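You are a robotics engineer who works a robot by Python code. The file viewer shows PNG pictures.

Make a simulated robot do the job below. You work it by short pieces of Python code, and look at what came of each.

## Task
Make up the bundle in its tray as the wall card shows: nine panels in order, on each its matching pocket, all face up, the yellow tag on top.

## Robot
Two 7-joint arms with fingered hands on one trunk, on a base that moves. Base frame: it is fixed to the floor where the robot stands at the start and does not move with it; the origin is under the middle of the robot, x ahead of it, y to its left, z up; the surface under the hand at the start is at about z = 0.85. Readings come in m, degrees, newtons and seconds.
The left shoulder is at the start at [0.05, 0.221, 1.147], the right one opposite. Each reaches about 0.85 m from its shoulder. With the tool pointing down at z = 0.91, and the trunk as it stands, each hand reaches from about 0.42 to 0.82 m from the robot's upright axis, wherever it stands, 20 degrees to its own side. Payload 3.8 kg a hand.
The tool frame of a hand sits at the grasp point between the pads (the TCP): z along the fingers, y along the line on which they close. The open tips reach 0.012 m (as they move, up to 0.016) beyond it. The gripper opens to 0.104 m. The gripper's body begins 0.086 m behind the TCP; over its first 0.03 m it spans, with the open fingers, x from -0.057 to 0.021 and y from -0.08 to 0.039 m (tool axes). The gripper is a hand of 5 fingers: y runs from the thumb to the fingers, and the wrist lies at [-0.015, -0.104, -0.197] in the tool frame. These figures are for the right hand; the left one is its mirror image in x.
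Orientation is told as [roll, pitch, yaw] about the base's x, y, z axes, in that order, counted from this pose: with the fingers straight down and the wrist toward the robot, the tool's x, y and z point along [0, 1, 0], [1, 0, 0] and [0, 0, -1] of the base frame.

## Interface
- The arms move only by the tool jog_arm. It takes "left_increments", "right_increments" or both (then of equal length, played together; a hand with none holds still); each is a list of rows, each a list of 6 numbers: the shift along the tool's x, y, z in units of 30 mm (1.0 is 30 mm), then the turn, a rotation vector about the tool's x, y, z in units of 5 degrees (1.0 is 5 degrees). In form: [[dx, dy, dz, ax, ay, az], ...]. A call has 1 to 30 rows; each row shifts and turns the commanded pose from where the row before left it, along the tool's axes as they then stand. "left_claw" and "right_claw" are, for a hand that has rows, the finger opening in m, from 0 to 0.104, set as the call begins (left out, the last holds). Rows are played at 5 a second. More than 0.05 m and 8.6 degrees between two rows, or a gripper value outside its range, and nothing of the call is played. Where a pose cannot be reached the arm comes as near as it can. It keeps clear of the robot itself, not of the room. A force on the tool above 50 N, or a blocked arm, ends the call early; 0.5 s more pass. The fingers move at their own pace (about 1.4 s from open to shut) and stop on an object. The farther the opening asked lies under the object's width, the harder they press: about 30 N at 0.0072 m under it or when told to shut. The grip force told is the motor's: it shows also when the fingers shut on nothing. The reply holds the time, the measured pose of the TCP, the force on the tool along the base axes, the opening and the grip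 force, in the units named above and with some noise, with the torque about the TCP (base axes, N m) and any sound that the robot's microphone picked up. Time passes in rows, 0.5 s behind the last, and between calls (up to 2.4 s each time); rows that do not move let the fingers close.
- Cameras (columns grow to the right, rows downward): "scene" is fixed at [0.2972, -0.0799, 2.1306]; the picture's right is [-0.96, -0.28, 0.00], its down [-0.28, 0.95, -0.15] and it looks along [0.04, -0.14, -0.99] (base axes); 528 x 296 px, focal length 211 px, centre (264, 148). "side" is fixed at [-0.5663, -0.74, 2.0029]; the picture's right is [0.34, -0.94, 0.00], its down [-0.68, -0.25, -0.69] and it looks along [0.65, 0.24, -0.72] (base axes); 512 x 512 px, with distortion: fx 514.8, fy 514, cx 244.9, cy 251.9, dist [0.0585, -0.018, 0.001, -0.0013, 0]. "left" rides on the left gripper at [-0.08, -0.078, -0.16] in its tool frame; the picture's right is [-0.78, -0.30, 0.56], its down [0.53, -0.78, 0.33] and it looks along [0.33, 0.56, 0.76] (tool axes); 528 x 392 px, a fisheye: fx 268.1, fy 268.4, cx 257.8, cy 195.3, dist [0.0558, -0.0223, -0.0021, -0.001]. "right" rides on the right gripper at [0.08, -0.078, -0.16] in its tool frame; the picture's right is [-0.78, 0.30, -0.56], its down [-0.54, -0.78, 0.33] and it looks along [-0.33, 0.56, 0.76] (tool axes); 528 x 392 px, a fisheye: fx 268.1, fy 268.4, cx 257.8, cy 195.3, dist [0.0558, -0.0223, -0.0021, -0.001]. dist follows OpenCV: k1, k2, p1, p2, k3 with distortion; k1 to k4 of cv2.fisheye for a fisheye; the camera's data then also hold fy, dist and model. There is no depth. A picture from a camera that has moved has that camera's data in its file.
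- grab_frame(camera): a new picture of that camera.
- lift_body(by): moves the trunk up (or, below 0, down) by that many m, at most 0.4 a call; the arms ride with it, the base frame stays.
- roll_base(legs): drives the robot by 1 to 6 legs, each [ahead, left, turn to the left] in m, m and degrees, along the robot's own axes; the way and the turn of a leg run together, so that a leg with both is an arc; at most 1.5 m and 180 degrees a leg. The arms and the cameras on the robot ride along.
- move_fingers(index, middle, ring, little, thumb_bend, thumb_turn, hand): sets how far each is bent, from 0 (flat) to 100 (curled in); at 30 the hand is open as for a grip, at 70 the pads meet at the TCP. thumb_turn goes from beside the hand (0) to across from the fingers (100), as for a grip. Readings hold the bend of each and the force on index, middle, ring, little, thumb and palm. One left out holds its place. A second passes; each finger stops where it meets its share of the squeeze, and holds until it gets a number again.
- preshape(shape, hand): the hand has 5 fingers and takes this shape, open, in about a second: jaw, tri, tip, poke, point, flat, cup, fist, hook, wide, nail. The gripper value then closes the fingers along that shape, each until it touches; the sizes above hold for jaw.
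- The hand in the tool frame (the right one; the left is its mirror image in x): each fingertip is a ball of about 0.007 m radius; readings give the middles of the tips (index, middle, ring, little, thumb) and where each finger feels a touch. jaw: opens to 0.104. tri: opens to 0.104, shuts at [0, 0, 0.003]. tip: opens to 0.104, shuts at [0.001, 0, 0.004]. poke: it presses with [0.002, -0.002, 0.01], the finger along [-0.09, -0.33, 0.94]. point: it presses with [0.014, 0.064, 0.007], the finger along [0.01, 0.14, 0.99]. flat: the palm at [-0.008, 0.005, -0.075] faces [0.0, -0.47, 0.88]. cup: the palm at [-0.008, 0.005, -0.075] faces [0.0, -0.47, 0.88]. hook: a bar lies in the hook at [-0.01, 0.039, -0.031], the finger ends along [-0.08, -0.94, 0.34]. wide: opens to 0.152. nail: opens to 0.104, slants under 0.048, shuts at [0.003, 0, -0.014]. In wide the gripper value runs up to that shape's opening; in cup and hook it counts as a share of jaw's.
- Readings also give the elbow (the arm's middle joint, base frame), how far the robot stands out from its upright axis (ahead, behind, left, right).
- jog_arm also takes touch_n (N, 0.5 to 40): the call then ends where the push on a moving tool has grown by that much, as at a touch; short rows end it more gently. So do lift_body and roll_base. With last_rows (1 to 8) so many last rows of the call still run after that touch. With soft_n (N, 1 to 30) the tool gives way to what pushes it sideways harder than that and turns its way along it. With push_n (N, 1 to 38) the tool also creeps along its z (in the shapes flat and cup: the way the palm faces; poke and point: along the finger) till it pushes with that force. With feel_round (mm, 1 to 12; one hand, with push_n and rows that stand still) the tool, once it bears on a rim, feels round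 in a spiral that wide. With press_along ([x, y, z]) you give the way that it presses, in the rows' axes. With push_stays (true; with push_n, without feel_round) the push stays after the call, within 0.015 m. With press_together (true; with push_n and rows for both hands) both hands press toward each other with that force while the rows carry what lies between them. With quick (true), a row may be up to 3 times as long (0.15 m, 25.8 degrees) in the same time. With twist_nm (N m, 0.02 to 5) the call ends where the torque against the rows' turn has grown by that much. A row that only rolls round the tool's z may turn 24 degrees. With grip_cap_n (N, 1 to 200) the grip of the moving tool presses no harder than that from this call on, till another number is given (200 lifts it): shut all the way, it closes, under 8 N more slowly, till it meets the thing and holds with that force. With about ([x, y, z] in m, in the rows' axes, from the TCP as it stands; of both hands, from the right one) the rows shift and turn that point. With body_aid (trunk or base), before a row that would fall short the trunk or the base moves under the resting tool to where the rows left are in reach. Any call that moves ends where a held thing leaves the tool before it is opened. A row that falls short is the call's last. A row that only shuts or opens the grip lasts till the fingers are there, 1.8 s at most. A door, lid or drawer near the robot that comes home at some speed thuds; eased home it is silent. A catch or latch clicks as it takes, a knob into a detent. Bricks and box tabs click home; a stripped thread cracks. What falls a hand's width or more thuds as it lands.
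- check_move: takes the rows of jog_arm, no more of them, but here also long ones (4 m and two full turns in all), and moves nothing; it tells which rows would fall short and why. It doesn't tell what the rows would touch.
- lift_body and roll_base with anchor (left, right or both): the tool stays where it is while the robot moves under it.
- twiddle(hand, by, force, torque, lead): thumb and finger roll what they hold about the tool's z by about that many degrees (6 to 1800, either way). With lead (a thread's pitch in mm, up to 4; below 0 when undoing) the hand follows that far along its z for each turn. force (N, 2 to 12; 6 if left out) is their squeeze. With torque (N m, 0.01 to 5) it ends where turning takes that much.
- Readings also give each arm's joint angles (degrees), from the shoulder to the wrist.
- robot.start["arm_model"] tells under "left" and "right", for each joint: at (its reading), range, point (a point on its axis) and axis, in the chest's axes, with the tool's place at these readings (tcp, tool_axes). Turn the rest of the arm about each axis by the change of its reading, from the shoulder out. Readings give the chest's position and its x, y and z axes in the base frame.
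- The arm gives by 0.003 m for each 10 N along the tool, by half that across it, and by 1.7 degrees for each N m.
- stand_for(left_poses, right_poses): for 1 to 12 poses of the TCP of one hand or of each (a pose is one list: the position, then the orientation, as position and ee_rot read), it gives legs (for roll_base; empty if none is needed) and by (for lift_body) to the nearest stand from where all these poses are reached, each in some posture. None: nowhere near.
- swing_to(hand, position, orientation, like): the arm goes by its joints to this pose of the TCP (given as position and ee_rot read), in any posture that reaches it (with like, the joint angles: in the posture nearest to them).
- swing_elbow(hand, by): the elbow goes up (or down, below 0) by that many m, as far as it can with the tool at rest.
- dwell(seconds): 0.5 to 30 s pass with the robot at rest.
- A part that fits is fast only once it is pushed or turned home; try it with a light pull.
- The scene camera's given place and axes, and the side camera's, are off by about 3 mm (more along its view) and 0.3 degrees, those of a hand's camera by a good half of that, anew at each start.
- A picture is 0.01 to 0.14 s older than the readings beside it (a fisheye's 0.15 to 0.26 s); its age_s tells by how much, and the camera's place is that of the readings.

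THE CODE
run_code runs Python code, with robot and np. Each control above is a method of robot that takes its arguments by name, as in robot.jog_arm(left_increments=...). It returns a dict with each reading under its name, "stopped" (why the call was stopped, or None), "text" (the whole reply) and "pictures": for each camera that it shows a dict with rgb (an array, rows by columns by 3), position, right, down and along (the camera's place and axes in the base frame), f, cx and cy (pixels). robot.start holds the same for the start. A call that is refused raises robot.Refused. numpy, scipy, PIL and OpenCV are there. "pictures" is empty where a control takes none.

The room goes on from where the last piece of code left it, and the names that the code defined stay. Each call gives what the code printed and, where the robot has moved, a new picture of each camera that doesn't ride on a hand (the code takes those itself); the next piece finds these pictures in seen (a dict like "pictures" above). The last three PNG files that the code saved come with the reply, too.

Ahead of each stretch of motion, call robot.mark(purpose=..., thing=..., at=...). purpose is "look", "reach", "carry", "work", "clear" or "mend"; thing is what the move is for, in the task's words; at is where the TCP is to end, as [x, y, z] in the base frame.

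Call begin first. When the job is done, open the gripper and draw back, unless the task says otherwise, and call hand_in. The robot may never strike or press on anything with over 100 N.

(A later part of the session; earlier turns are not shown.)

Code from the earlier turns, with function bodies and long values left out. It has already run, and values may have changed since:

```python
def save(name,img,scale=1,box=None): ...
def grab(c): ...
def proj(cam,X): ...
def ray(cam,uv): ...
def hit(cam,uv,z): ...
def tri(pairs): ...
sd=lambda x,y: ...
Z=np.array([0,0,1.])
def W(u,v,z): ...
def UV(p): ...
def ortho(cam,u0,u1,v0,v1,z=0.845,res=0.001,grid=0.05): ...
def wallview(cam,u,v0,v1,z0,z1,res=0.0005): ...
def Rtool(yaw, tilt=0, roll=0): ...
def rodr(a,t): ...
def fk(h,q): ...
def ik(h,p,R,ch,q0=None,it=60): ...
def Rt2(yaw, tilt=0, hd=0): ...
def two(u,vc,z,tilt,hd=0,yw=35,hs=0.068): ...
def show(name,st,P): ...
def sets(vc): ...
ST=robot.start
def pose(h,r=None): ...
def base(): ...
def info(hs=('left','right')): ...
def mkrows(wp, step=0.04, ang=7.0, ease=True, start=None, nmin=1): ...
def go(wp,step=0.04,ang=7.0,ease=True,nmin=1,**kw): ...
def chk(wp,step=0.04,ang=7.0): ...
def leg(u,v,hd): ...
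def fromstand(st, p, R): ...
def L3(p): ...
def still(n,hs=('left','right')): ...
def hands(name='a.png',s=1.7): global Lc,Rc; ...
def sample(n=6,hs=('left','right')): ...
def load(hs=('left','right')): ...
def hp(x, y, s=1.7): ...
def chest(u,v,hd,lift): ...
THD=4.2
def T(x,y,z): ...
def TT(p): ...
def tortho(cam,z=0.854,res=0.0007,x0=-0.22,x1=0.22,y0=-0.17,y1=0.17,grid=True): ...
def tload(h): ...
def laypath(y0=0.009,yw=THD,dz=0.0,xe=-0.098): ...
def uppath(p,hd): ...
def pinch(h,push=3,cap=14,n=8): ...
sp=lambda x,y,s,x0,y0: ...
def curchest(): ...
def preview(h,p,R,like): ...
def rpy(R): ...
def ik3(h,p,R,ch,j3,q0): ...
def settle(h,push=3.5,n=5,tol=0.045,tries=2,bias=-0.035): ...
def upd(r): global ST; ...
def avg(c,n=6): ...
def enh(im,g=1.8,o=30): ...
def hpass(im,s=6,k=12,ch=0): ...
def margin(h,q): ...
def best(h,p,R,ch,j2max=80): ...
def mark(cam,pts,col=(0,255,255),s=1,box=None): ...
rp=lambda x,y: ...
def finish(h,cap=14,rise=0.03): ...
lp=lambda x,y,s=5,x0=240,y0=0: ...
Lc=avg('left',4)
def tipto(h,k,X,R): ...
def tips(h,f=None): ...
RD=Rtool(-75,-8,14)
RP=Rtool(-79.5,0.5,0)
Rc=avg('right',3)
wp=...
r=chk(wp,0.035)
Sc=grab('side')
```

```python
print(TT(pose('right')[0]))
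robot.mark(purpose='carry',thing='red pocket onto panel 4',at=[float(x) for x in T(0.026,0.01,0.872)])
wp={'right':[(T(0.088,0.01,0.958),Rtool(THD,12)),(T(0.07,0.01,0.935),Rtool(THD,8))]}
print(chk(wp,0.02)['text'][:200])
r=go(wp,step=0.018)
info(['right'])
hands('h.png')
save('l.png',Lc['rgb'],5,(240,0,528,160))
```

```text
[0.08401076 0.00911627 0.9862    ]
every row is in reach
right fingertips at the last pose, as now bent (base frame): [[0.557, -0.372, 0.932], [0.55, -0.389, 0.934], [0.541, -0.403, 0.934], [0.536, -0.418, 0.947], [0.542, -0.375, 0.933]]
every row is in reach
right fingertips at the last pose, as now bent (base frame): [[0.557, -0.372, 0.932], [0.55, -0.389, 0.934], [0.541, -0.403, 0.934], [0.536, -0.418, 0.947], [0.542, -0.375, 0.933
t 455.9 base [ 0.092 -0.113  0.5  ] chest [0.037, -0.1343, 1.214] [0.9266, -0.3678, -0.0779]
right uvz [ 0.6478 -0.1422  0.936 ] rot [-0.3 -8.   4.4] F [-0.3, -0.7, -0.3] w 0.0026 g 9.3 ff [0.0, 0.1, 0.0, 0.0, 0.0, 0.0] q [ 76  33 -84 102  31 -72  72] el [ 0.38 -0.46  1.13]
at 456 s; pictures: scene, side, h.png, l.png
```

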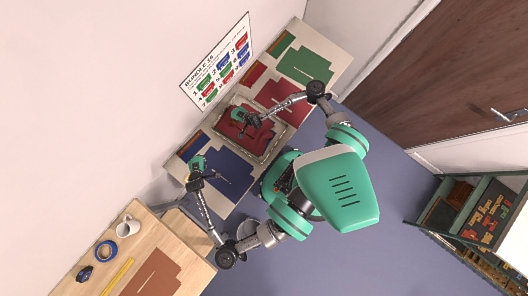

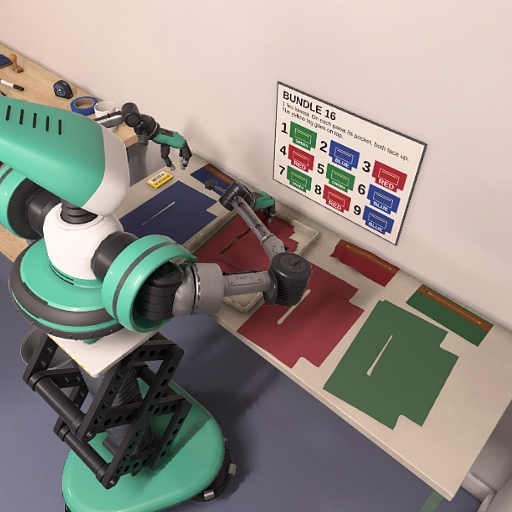

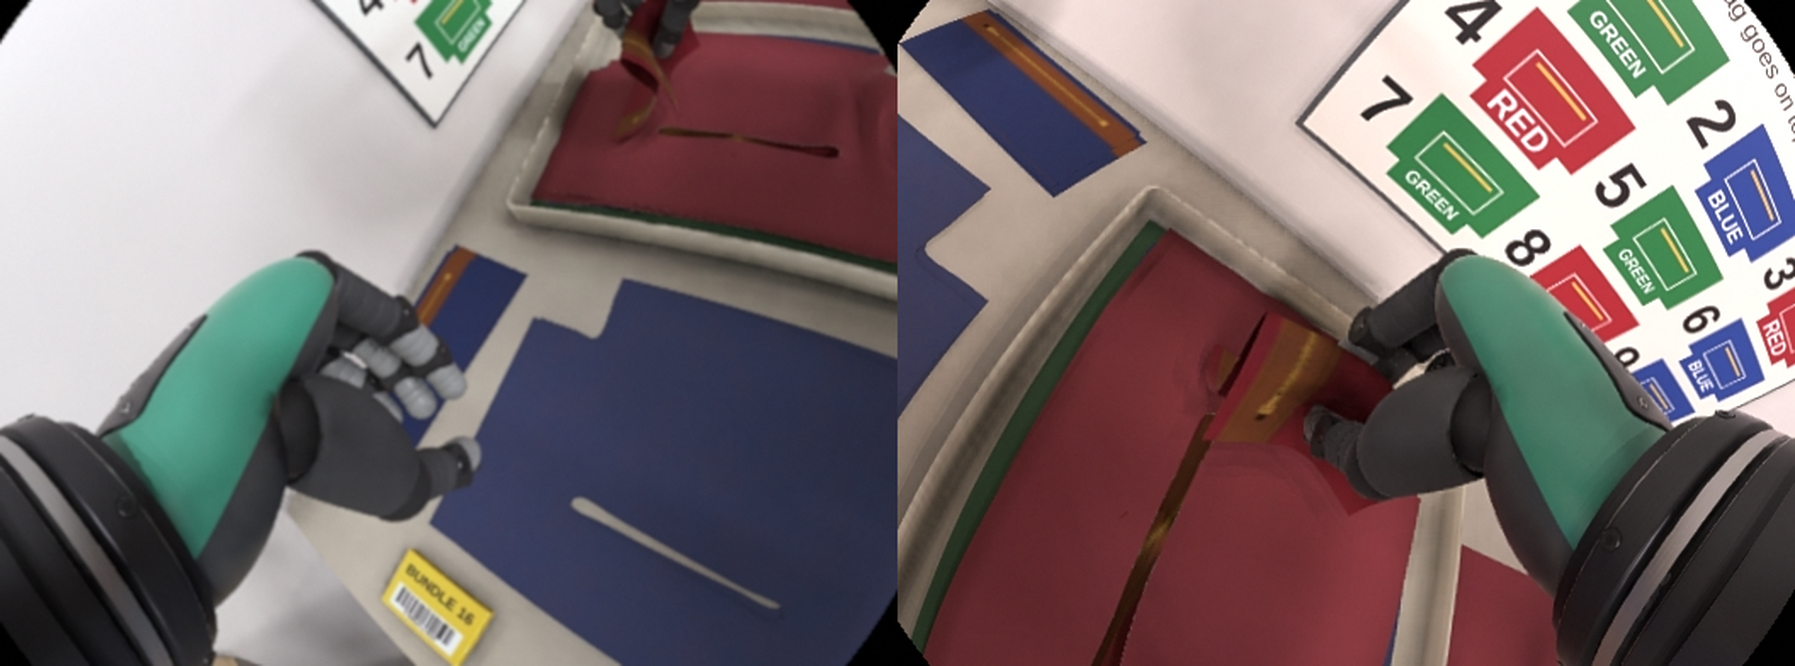

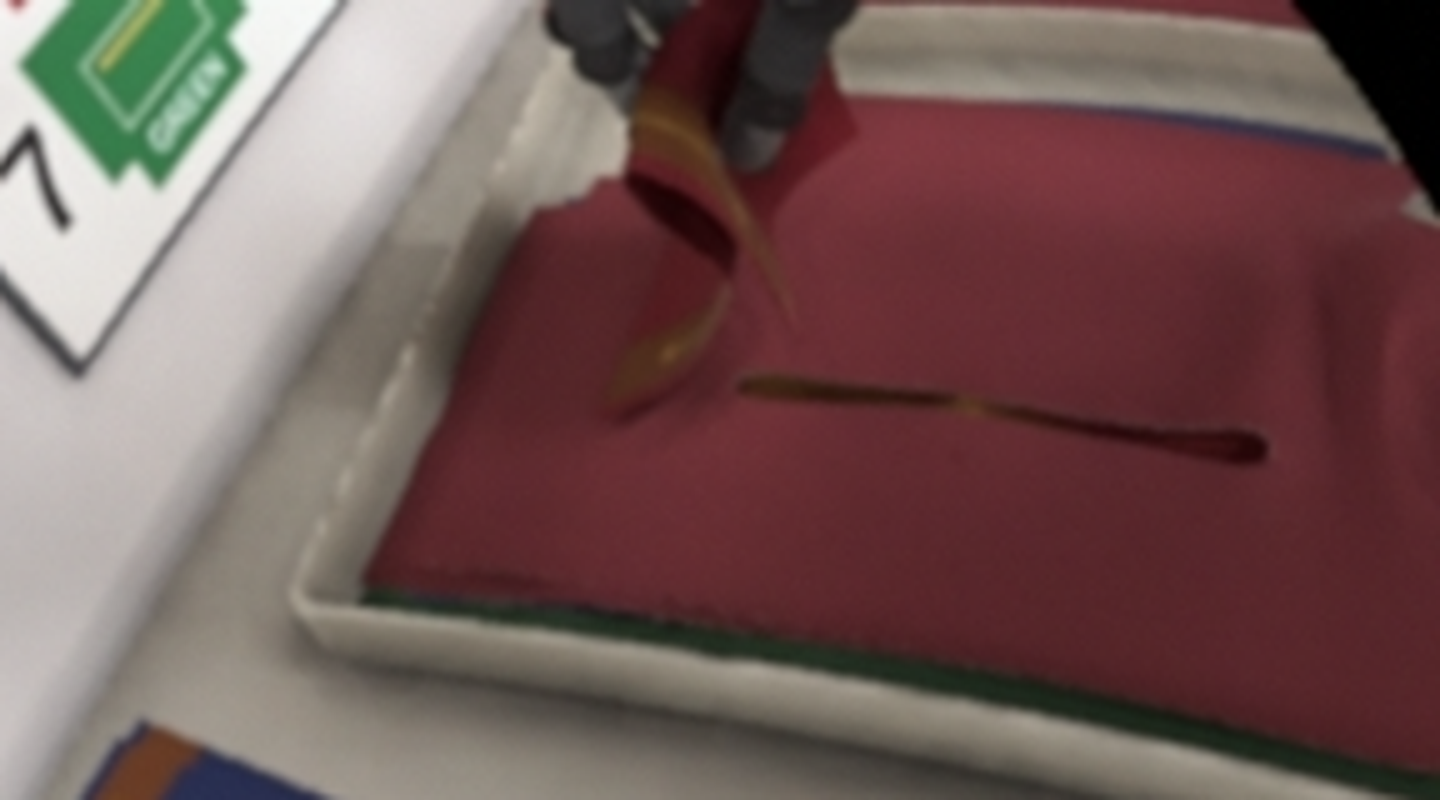

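```python
for px in [(605,415),(740,385),(1268,448),(730,290),(795,325),(628,180)]:
    print(px,np.round(TT(hit(*lp(*px),0.868)),3))
print('near flap corner',np.round(TT(tri([lp(795,328),hp(1205,440)])[0] if isinstance(tri([lp(795,328),hp(1205,440)]),tuple) else tri([lp(795,328),hp(1205,440)])),3))
print('apex',tri([lp(628,180),hp(1268,312)]))
save('r.png',enh(Rc['rgb'],1.5,0),5,(130,150,330,330))
```

```text
(605, 415) [0.115 0.053 0.868]
(740, 385) [0.076 0.038 0.868]
(1268, 448) [-0.074  0.038  0.868]
(730, 290) [ 0.089 -0.003  0.868]
(795, 325) [0.065 0.012 0.868]
(628, 180) [ 0.14  -0.06   0.868]
near flap corner [0.05  0.045 0.899]
apex (array([ 0.56791237, -0.33194324,  0.96126171]), [array([-0.6, -0.4]), array([-0.9,  1. ])])
at 456 s; pictures: r.png
```

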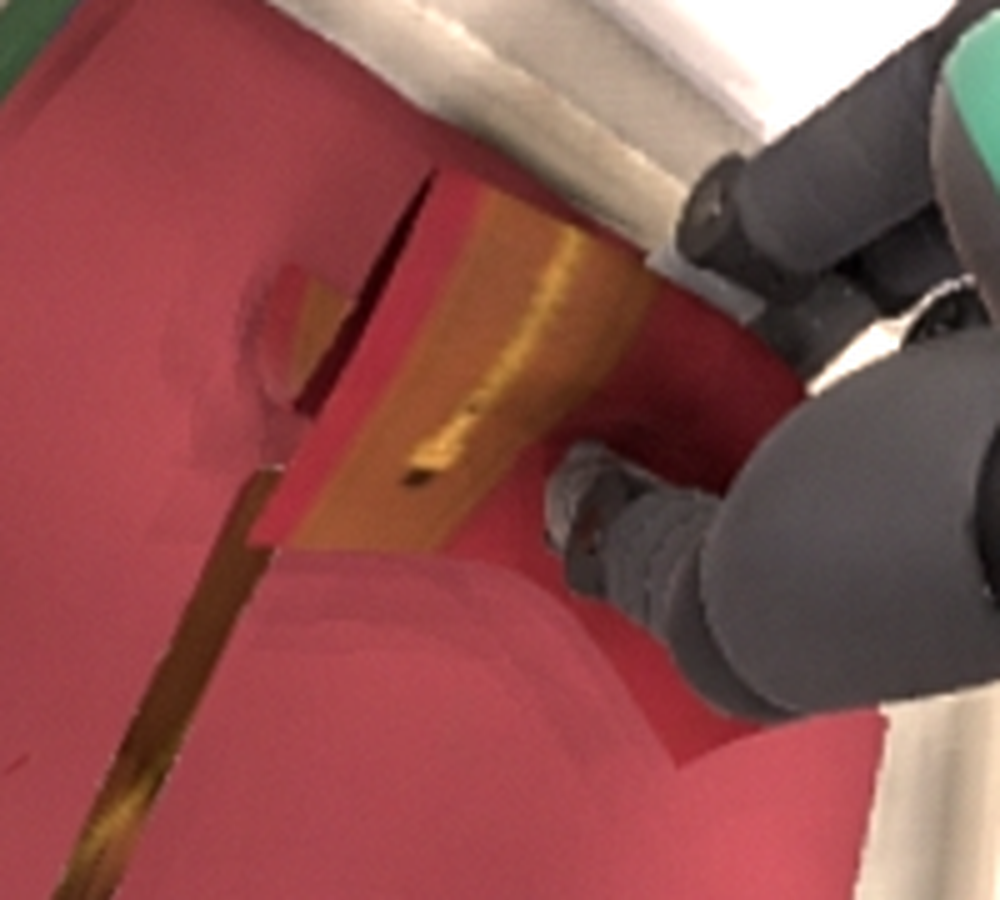

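```python
wp={'right':[(T(0.042,0.011,0.917),Rtool(THD,2)),(T(0.022,0.012,0.903),Rtool(THD,-3)),(T(0.021,0.012,0.875),Rtool(THD,0.5))]}
r=go(wp,step=0.018)
info(['right'])
hands('h.png')
save('l.png',Lc['rgb'],5,(240,0,528,160))
save('r.png',enh(Rc['rgb'],1.5,0),4,(100,130,340,380))
```

```text
t 457.8 base [ 0.092 -0.113  0.5  ] chest [0.0368, -0.1359, 1.2135] [0.9265, -0.3678, -0.0791]
right uvz [ 0.6019 -0.1432  0.8743] rot [ 0.3 -0.4  4.2] F [-0.4, 0.6, 2.0] w 0.0027 g 8.9 ff [0.1, 0.0, 0.0, 0.0, 0.1, 0.0] q [ 71  34 -87 104  33 -72  74] el [ 0.37 -0.47  1.11]
at 458 s; pictures: scene, side, h.png, l.png, r.png
```

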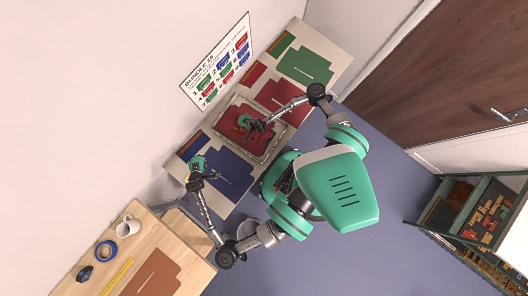

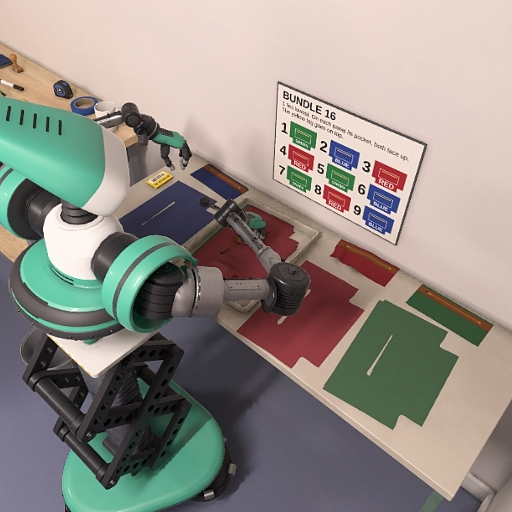

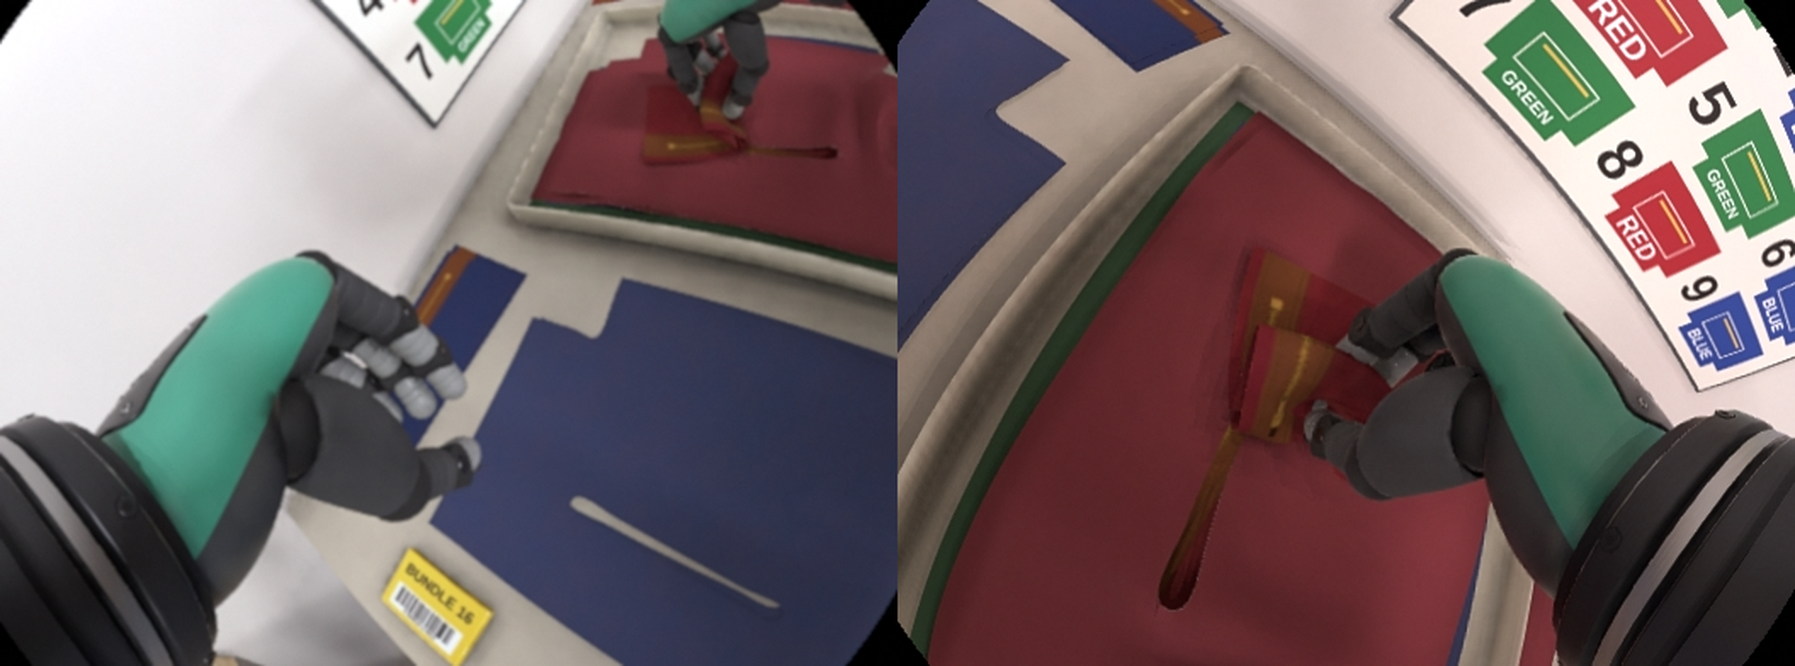

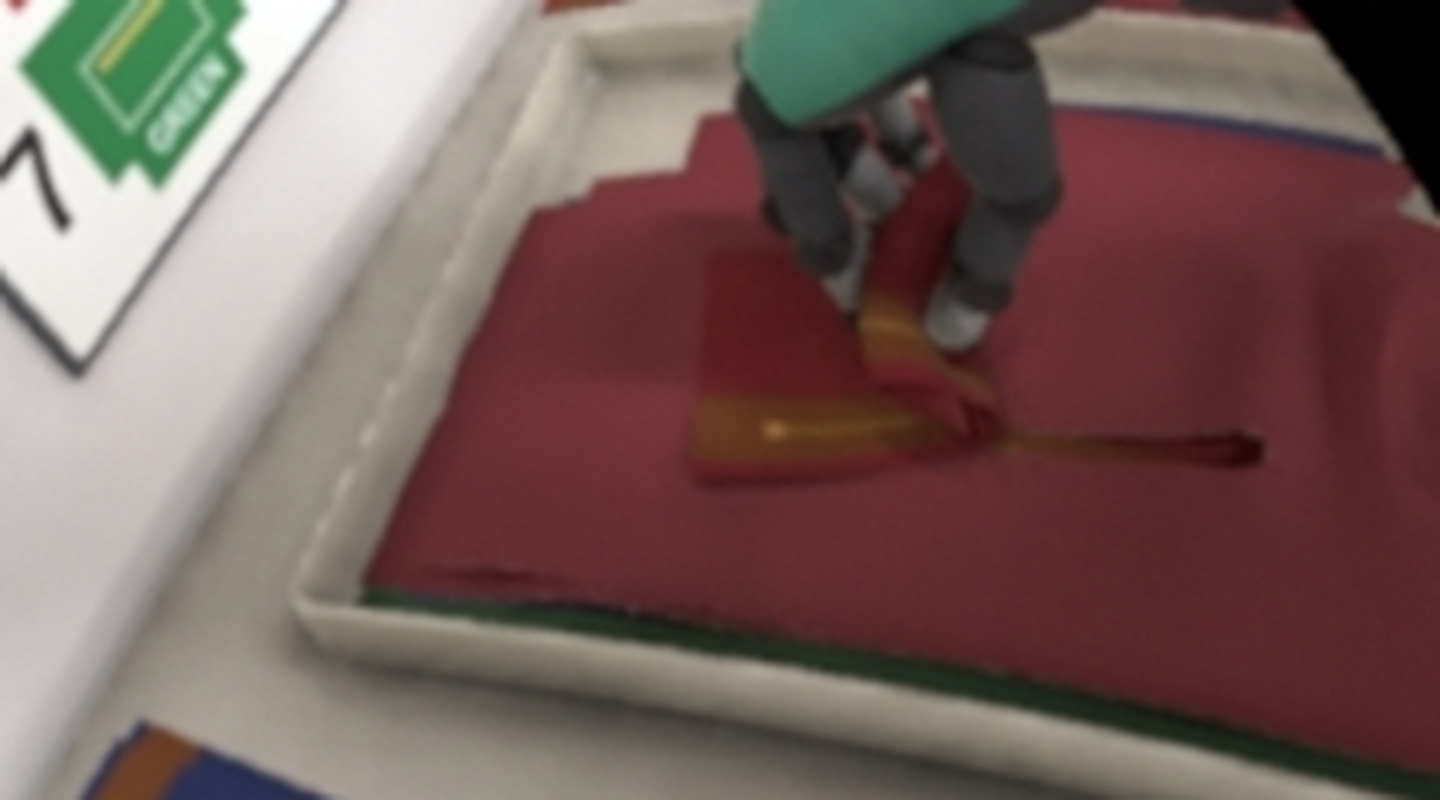

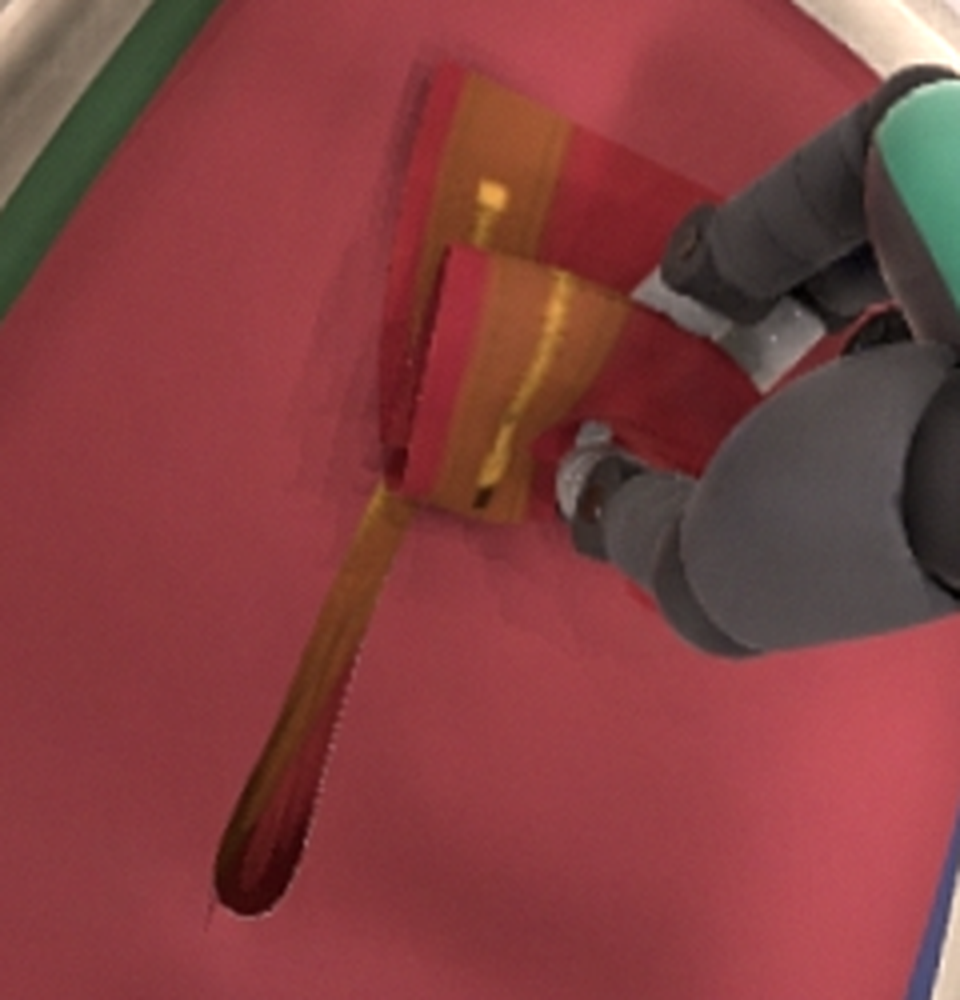

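```python
Lc=avg('left',6);Rc=avg('right',6)
save('l.png',enh(Lc['rgb'],2.0,0),12,(390,40,470,110))
save('r.png',enh(Rc['rgb'],1.8,0),9,(175,180,290,300))
for px in [(695,480),(705,252),(990,440)]:
    print(px,np.round(TT(hit(*lp(*px),0.868)),3))
Sc=avg('side',4)
save('s.png',enh(Sc['rgb'],1.6,0),8,(190,190,310,280))
```

```text
(695, 480) [0.08  0.075 0.868]
(705, 252) [ 0.102 -0.021  0.868]
(990, 440) [0.001 0.05  0.868]
at 458 s; pictures: l.png, r.png, s.png
```

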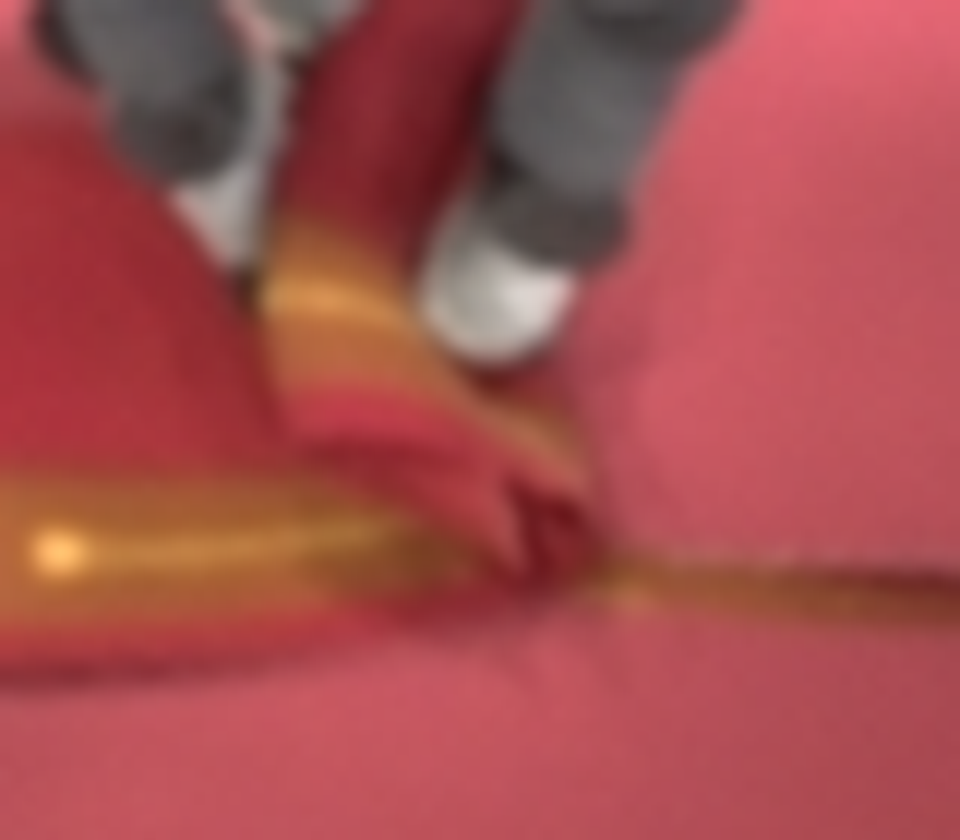

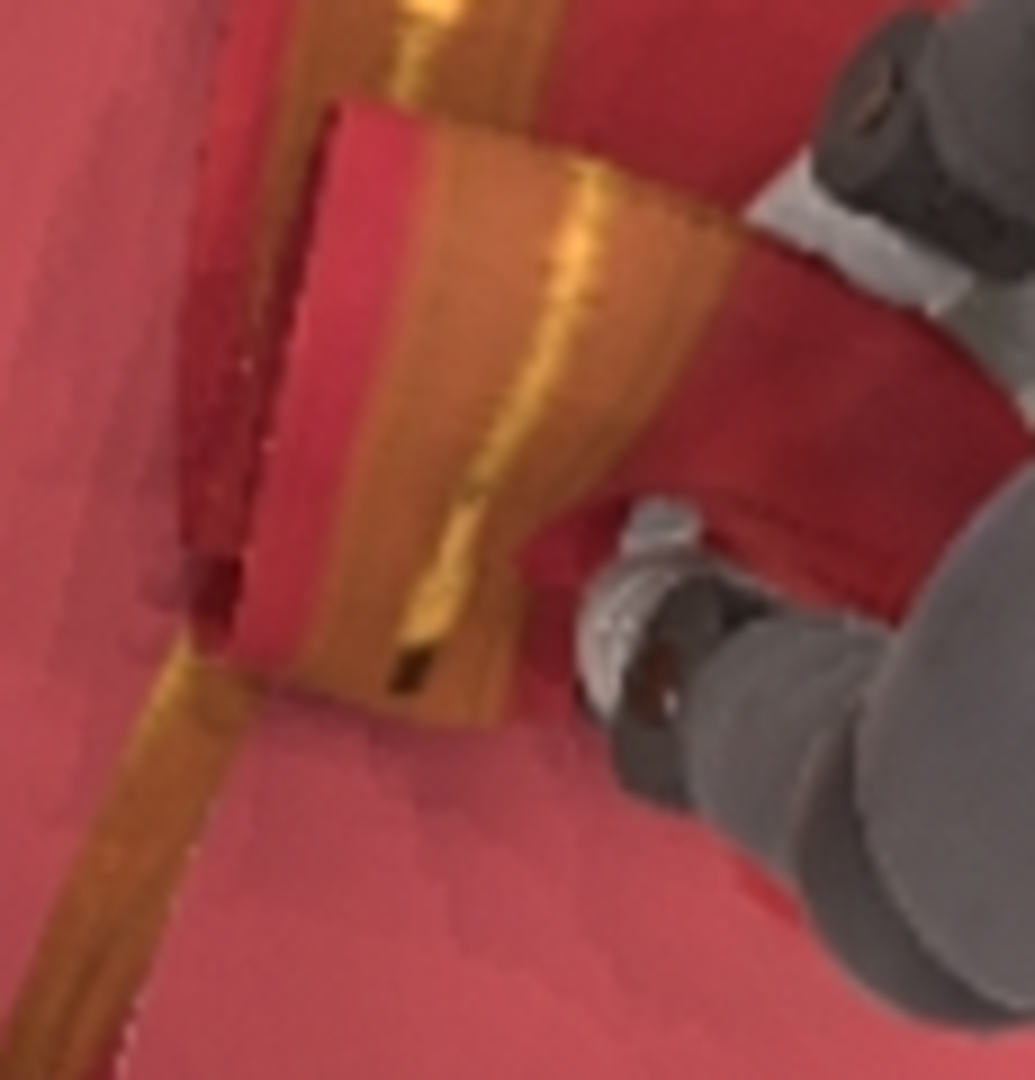

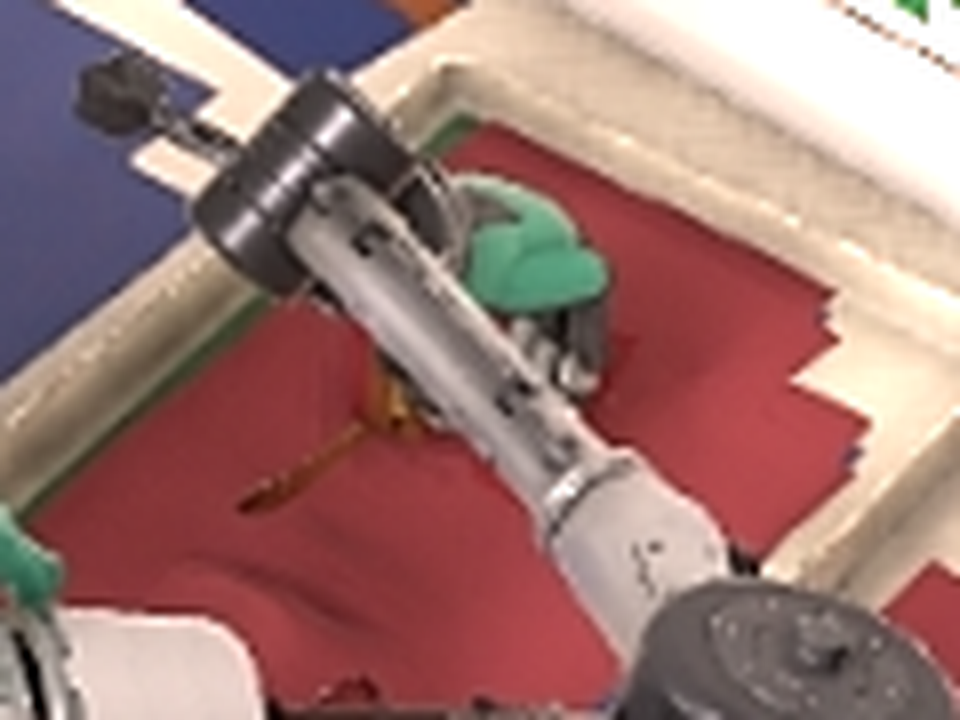

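```python
robot.mark(purpose='mend',thing='red pocket, tucked near end',at=[float(x) for x in T(0.036,0.008,0.876)])
wp={'right':[(T(0.026,0.011,0.895),Rtool(THD-2,-6)),(T(0.028,0.01,0.908),Rtool(THD-4,-16))]}
c=chk(wp,0.02);print(c['text'][:100])
if 'every row is in reach' in c['text']:
    r=go(wp,step=0.02,ang=6)
info(['right'])
hands('h.png')
save('l.png',enh(Lc['rgb'],1.5,0),8,(350,10,490,120))
```

```text
every row is in reach
right fingertips at the last pose, as now bent (base frame): [[0.515, -0.359, 0.902], [0.508, -0.376, 0.903], [0.498, -0.389, 0.906], [0.497, -0.406, 0.918], [0.501, -0.361, 0.908]]
every row is in reach
right fingertips at the last pose, as now bent (base frame): [[0.515, -0.359, 
t 459.2 base [ 0.092 -0.113  0.5  ] chest [0.0366, -0.1357, 1.2138] [0.9265, -0.3679, -0.0786]
right uvz [ 0.6061 -0.1435  0.9081] rot [-0.2 15.6 -0.2] F [0.8, 0.3, -1.3] w 0.0026 g 9.1 ff [0.1, 0.0, 0.0, 0.1, 0.0, 0.0] q [ 76  28 -81  93  55 -82  65] el [ 0.39 -0.44  1.13]
at 459 s; pictures: scene, side, h.png, l.png
```

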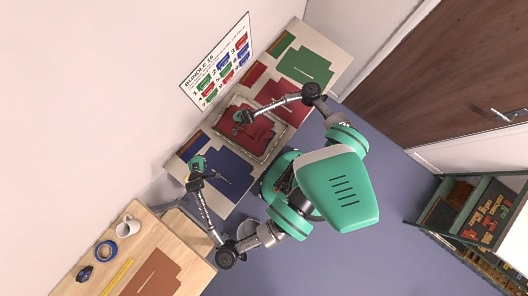

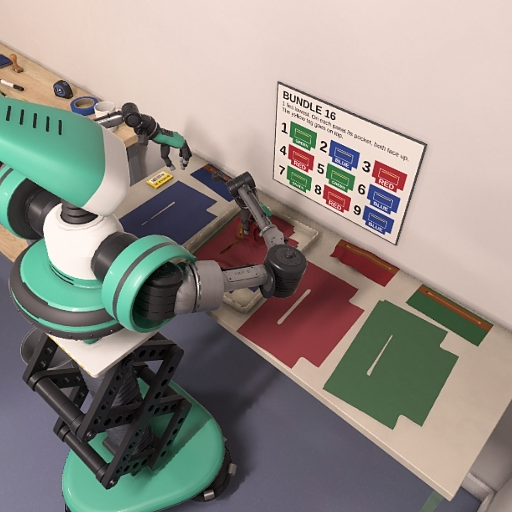

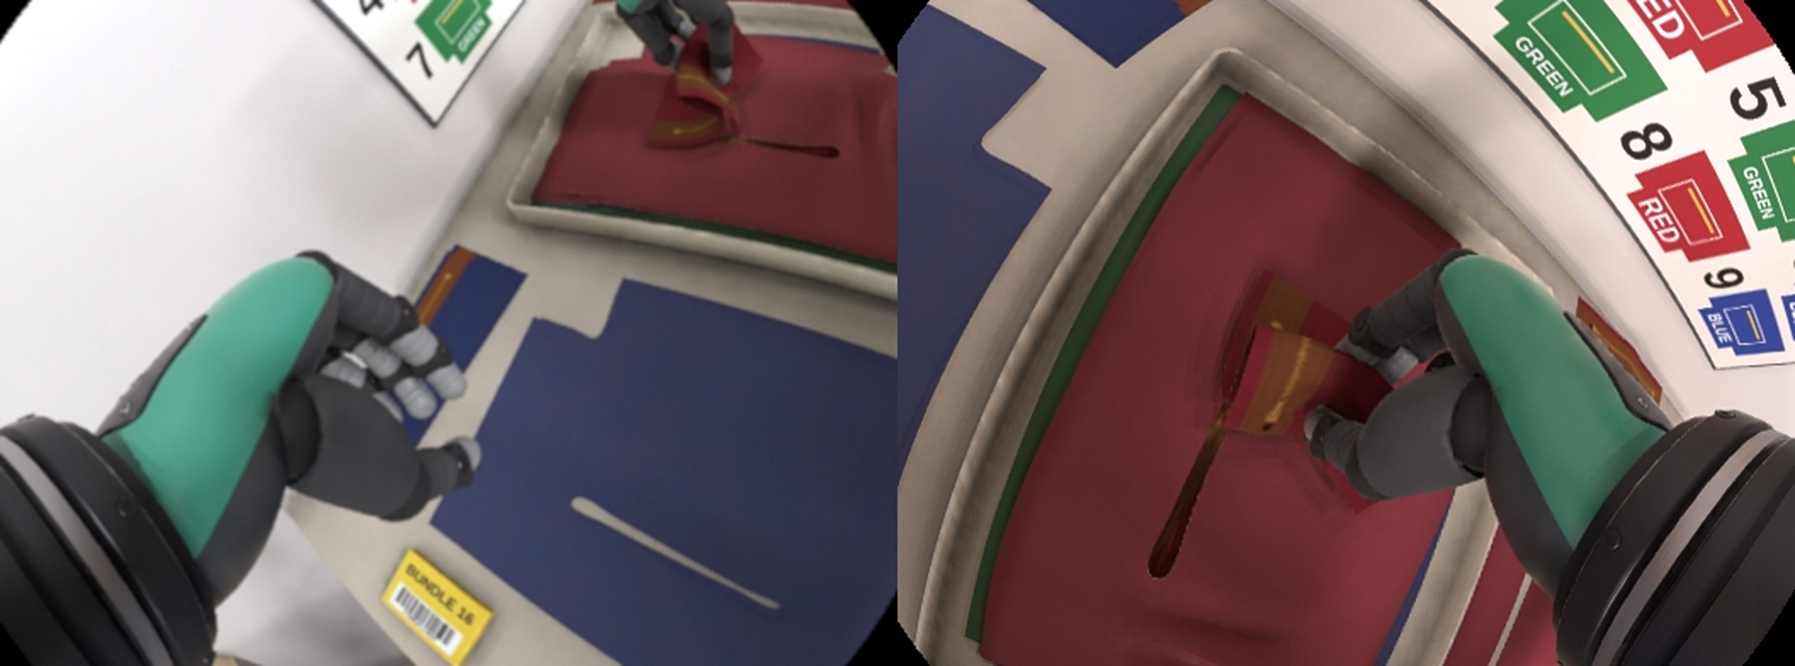

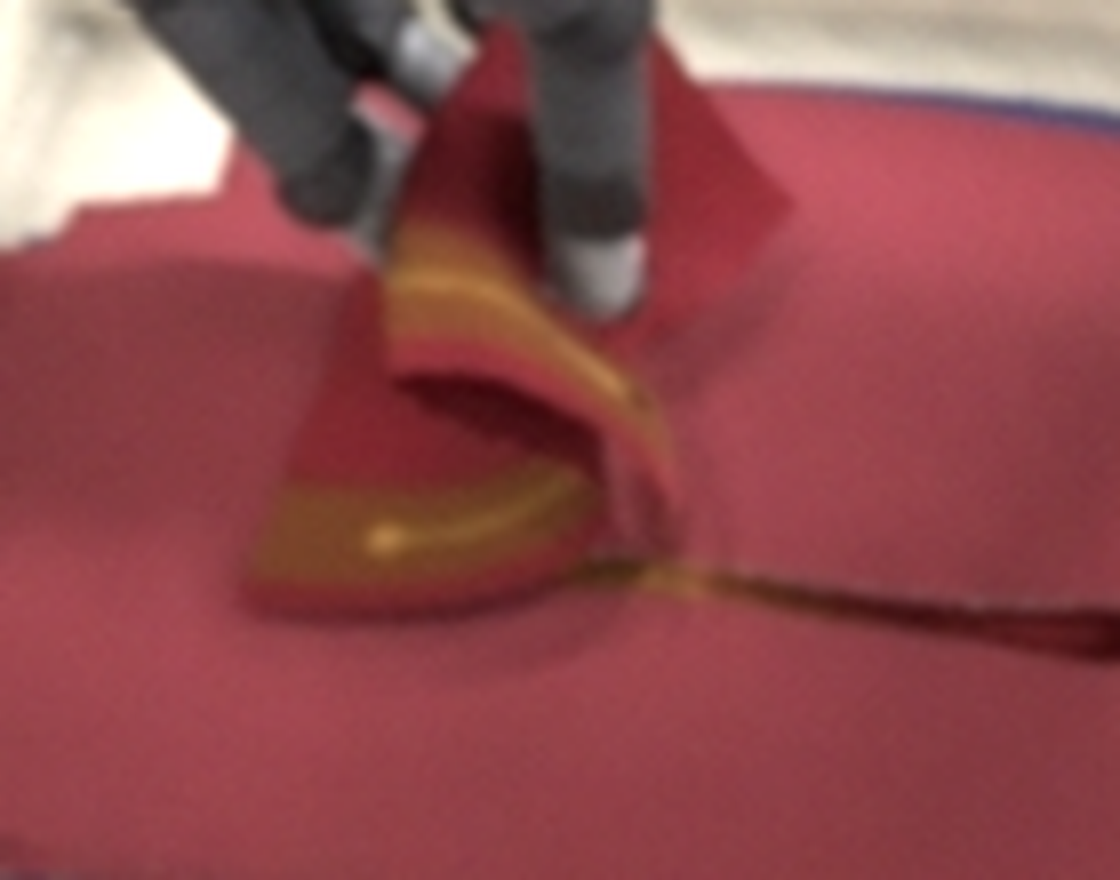

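```python
wp={'right':[(T(0.040,0.009,0.908),Rtool(THD-4,-16)),(T(0.05,0.008,0.895),Rtool(THD-3,-10)),(T(0.052,0.008,0.878),Rtool(THD-2,0.5))]}
r=go(wp,step=0.015,ang=6)
info(['right'])
hands('h.png')
save('l.png',enh(Lc['rgb'],1.5,0),8,(340,10,490,120))
save('r.png',enh(Rc['rgb'],1.5,0),4,(100,130,340,380))
```

```text
t 460.8 base [ 0.092 -0.113  0.5  ] chest [0.0356, -0.1337, 1.2166] [0.9267, -0.3679, -0.0768]
right uvz [ 0.6315 -0.1472  0.8768] rot [ 0.3 -0.3  2.7] F [-0.8, 0.5, 0.5] w 0.0026 g 9.0 ff [0.0, 0.0, 0.0, 0.1, 0.1, 0.0] q [ 72  31 -87  97  35 -70  72] el [ 0.38 -0.46  1.11]
at 461 s; pictures: scene, side, h.png, l.png, r.png
```

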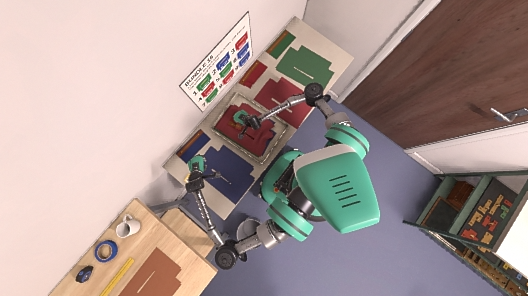

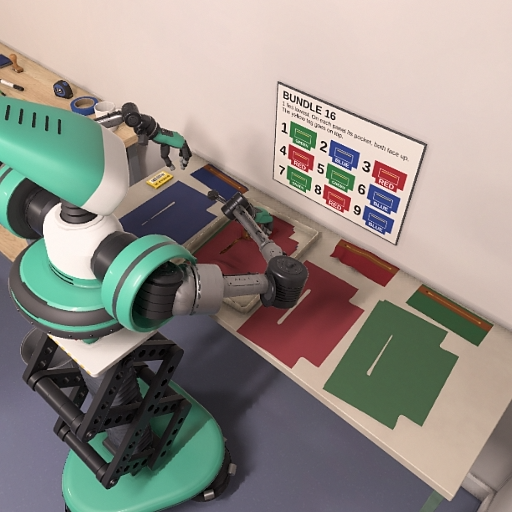

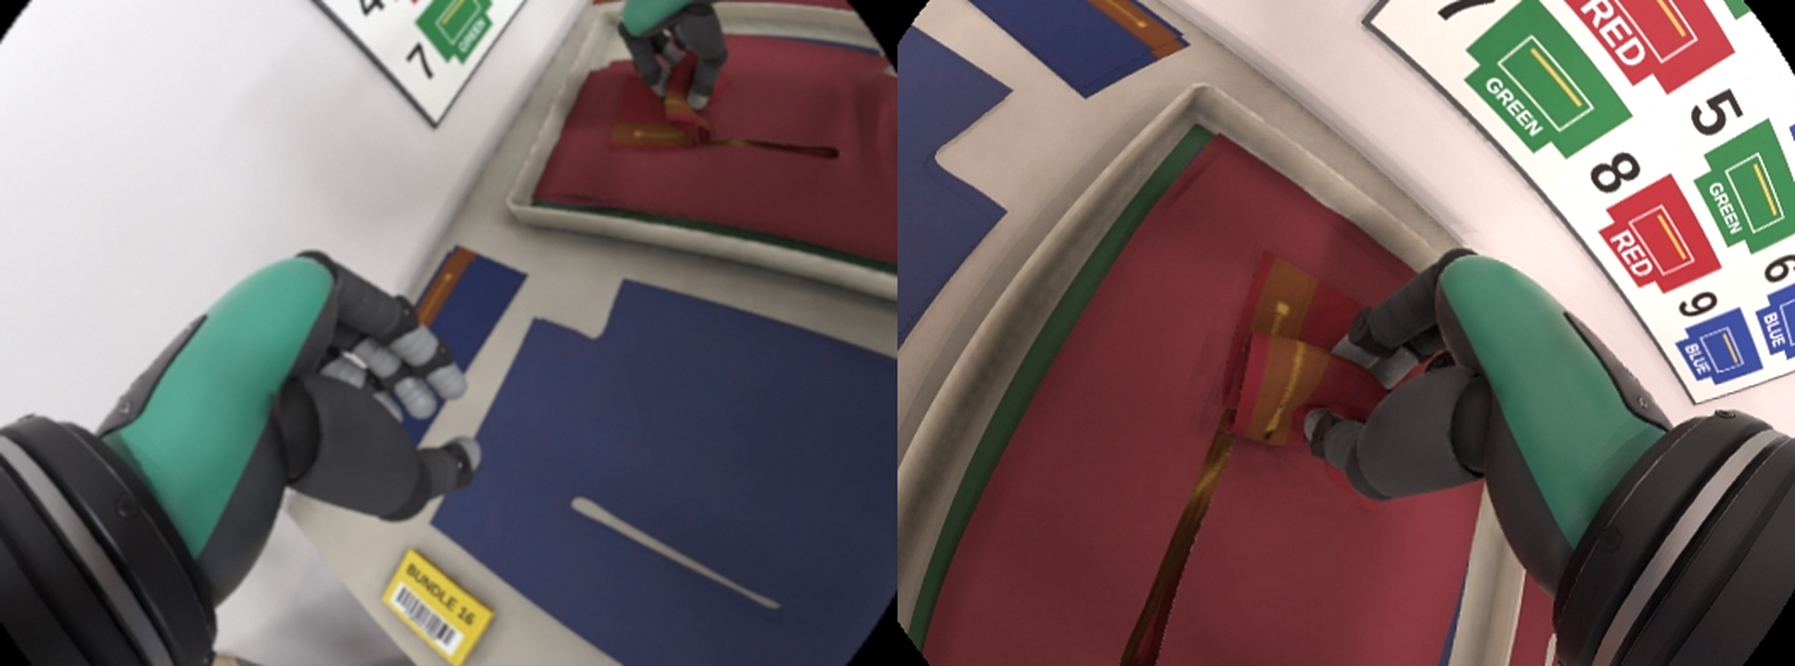

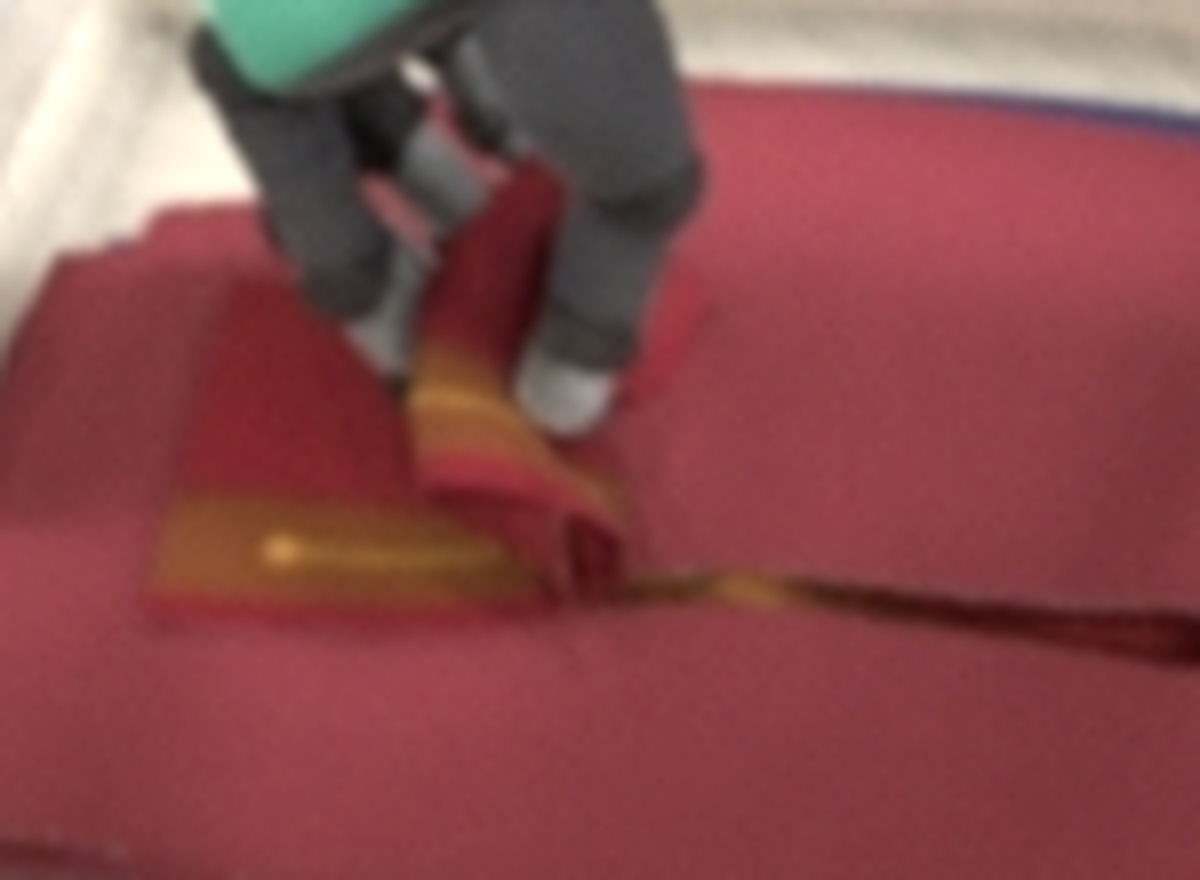

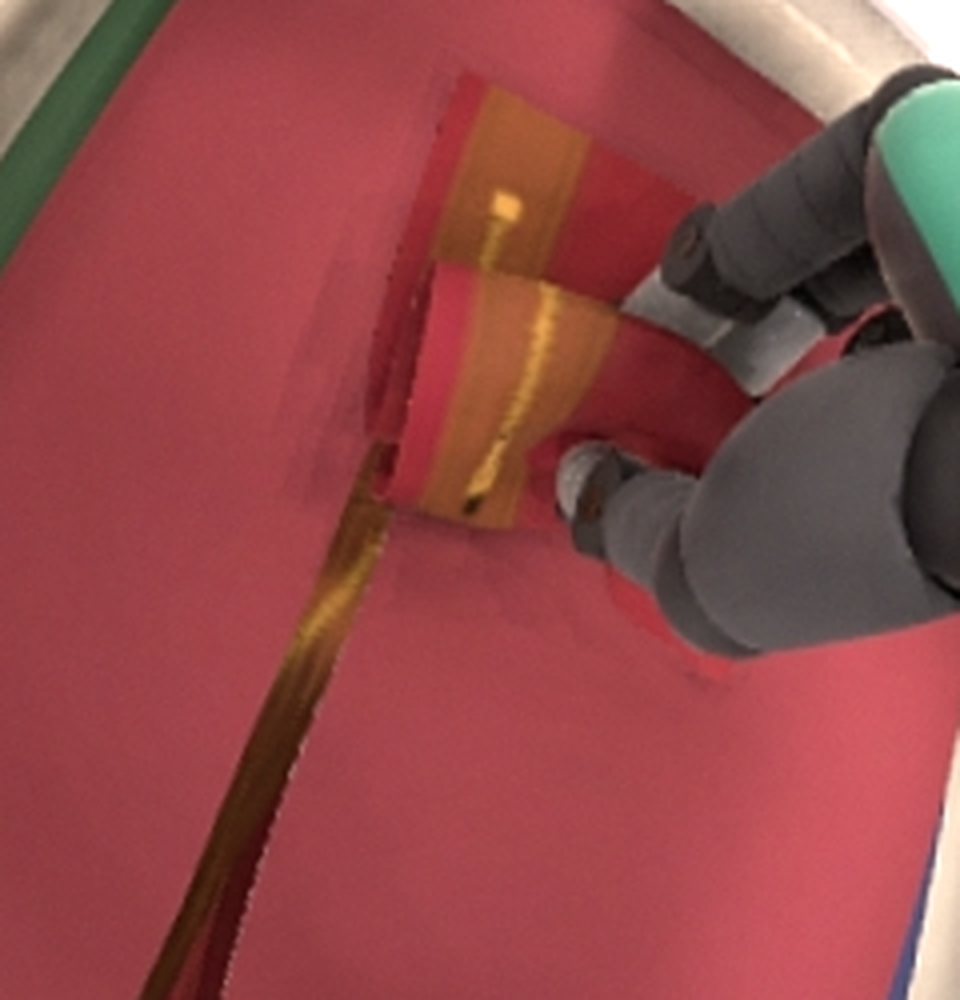

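```python
robot.mark(purpose='work',thing='red pocket, spreading it flat',at=[float(x) for x in T(0.0,0.012,0.872)])
rows=[[0.002/0.03,-0.006/0.03,0,0,0,0]]*3+[[0]*6]
r=upd(robot.jog_arm(right_increments=rows,right_claw=0.045,push_n=1.5,grip_cap_n=200))
info(['right']);print(TT(pose('right')[0]),tload('right'))
hands('h.png')
save('l.png',enh(Lc['rgb'],1.5,0),8,(340,10,490,120))
save('r.png',enh(Rc['rgb'],1.5,0),4,(100,130,340,380))
```

```text
t 461.9 base [ 0.092 -0.113  0.5  ] chest [0.0359, -0.1337, 1.2165] [0.9267, -0.3679, -0.0772]
right uvz [ 0.6136 -0.1414  0.876 ] rot [ 0.3 -0.2  2.6] F [0.7, 0.0, 0.2] w 0.0429 g 0.0 ff [0.0, 0.1, 0.0, 0.0, 0.1, 0.1] q [ 72  32 -87 101  34 -72  75] el [ 0.37 -0.46  1.11]
[0.03467615 0.01306427 0.876     ] (np.float64(0.19646470702425203), np.float64(-0.003459016174144147))
at 462 s; pictures: scene, side, h.png, l.png, r.png
```

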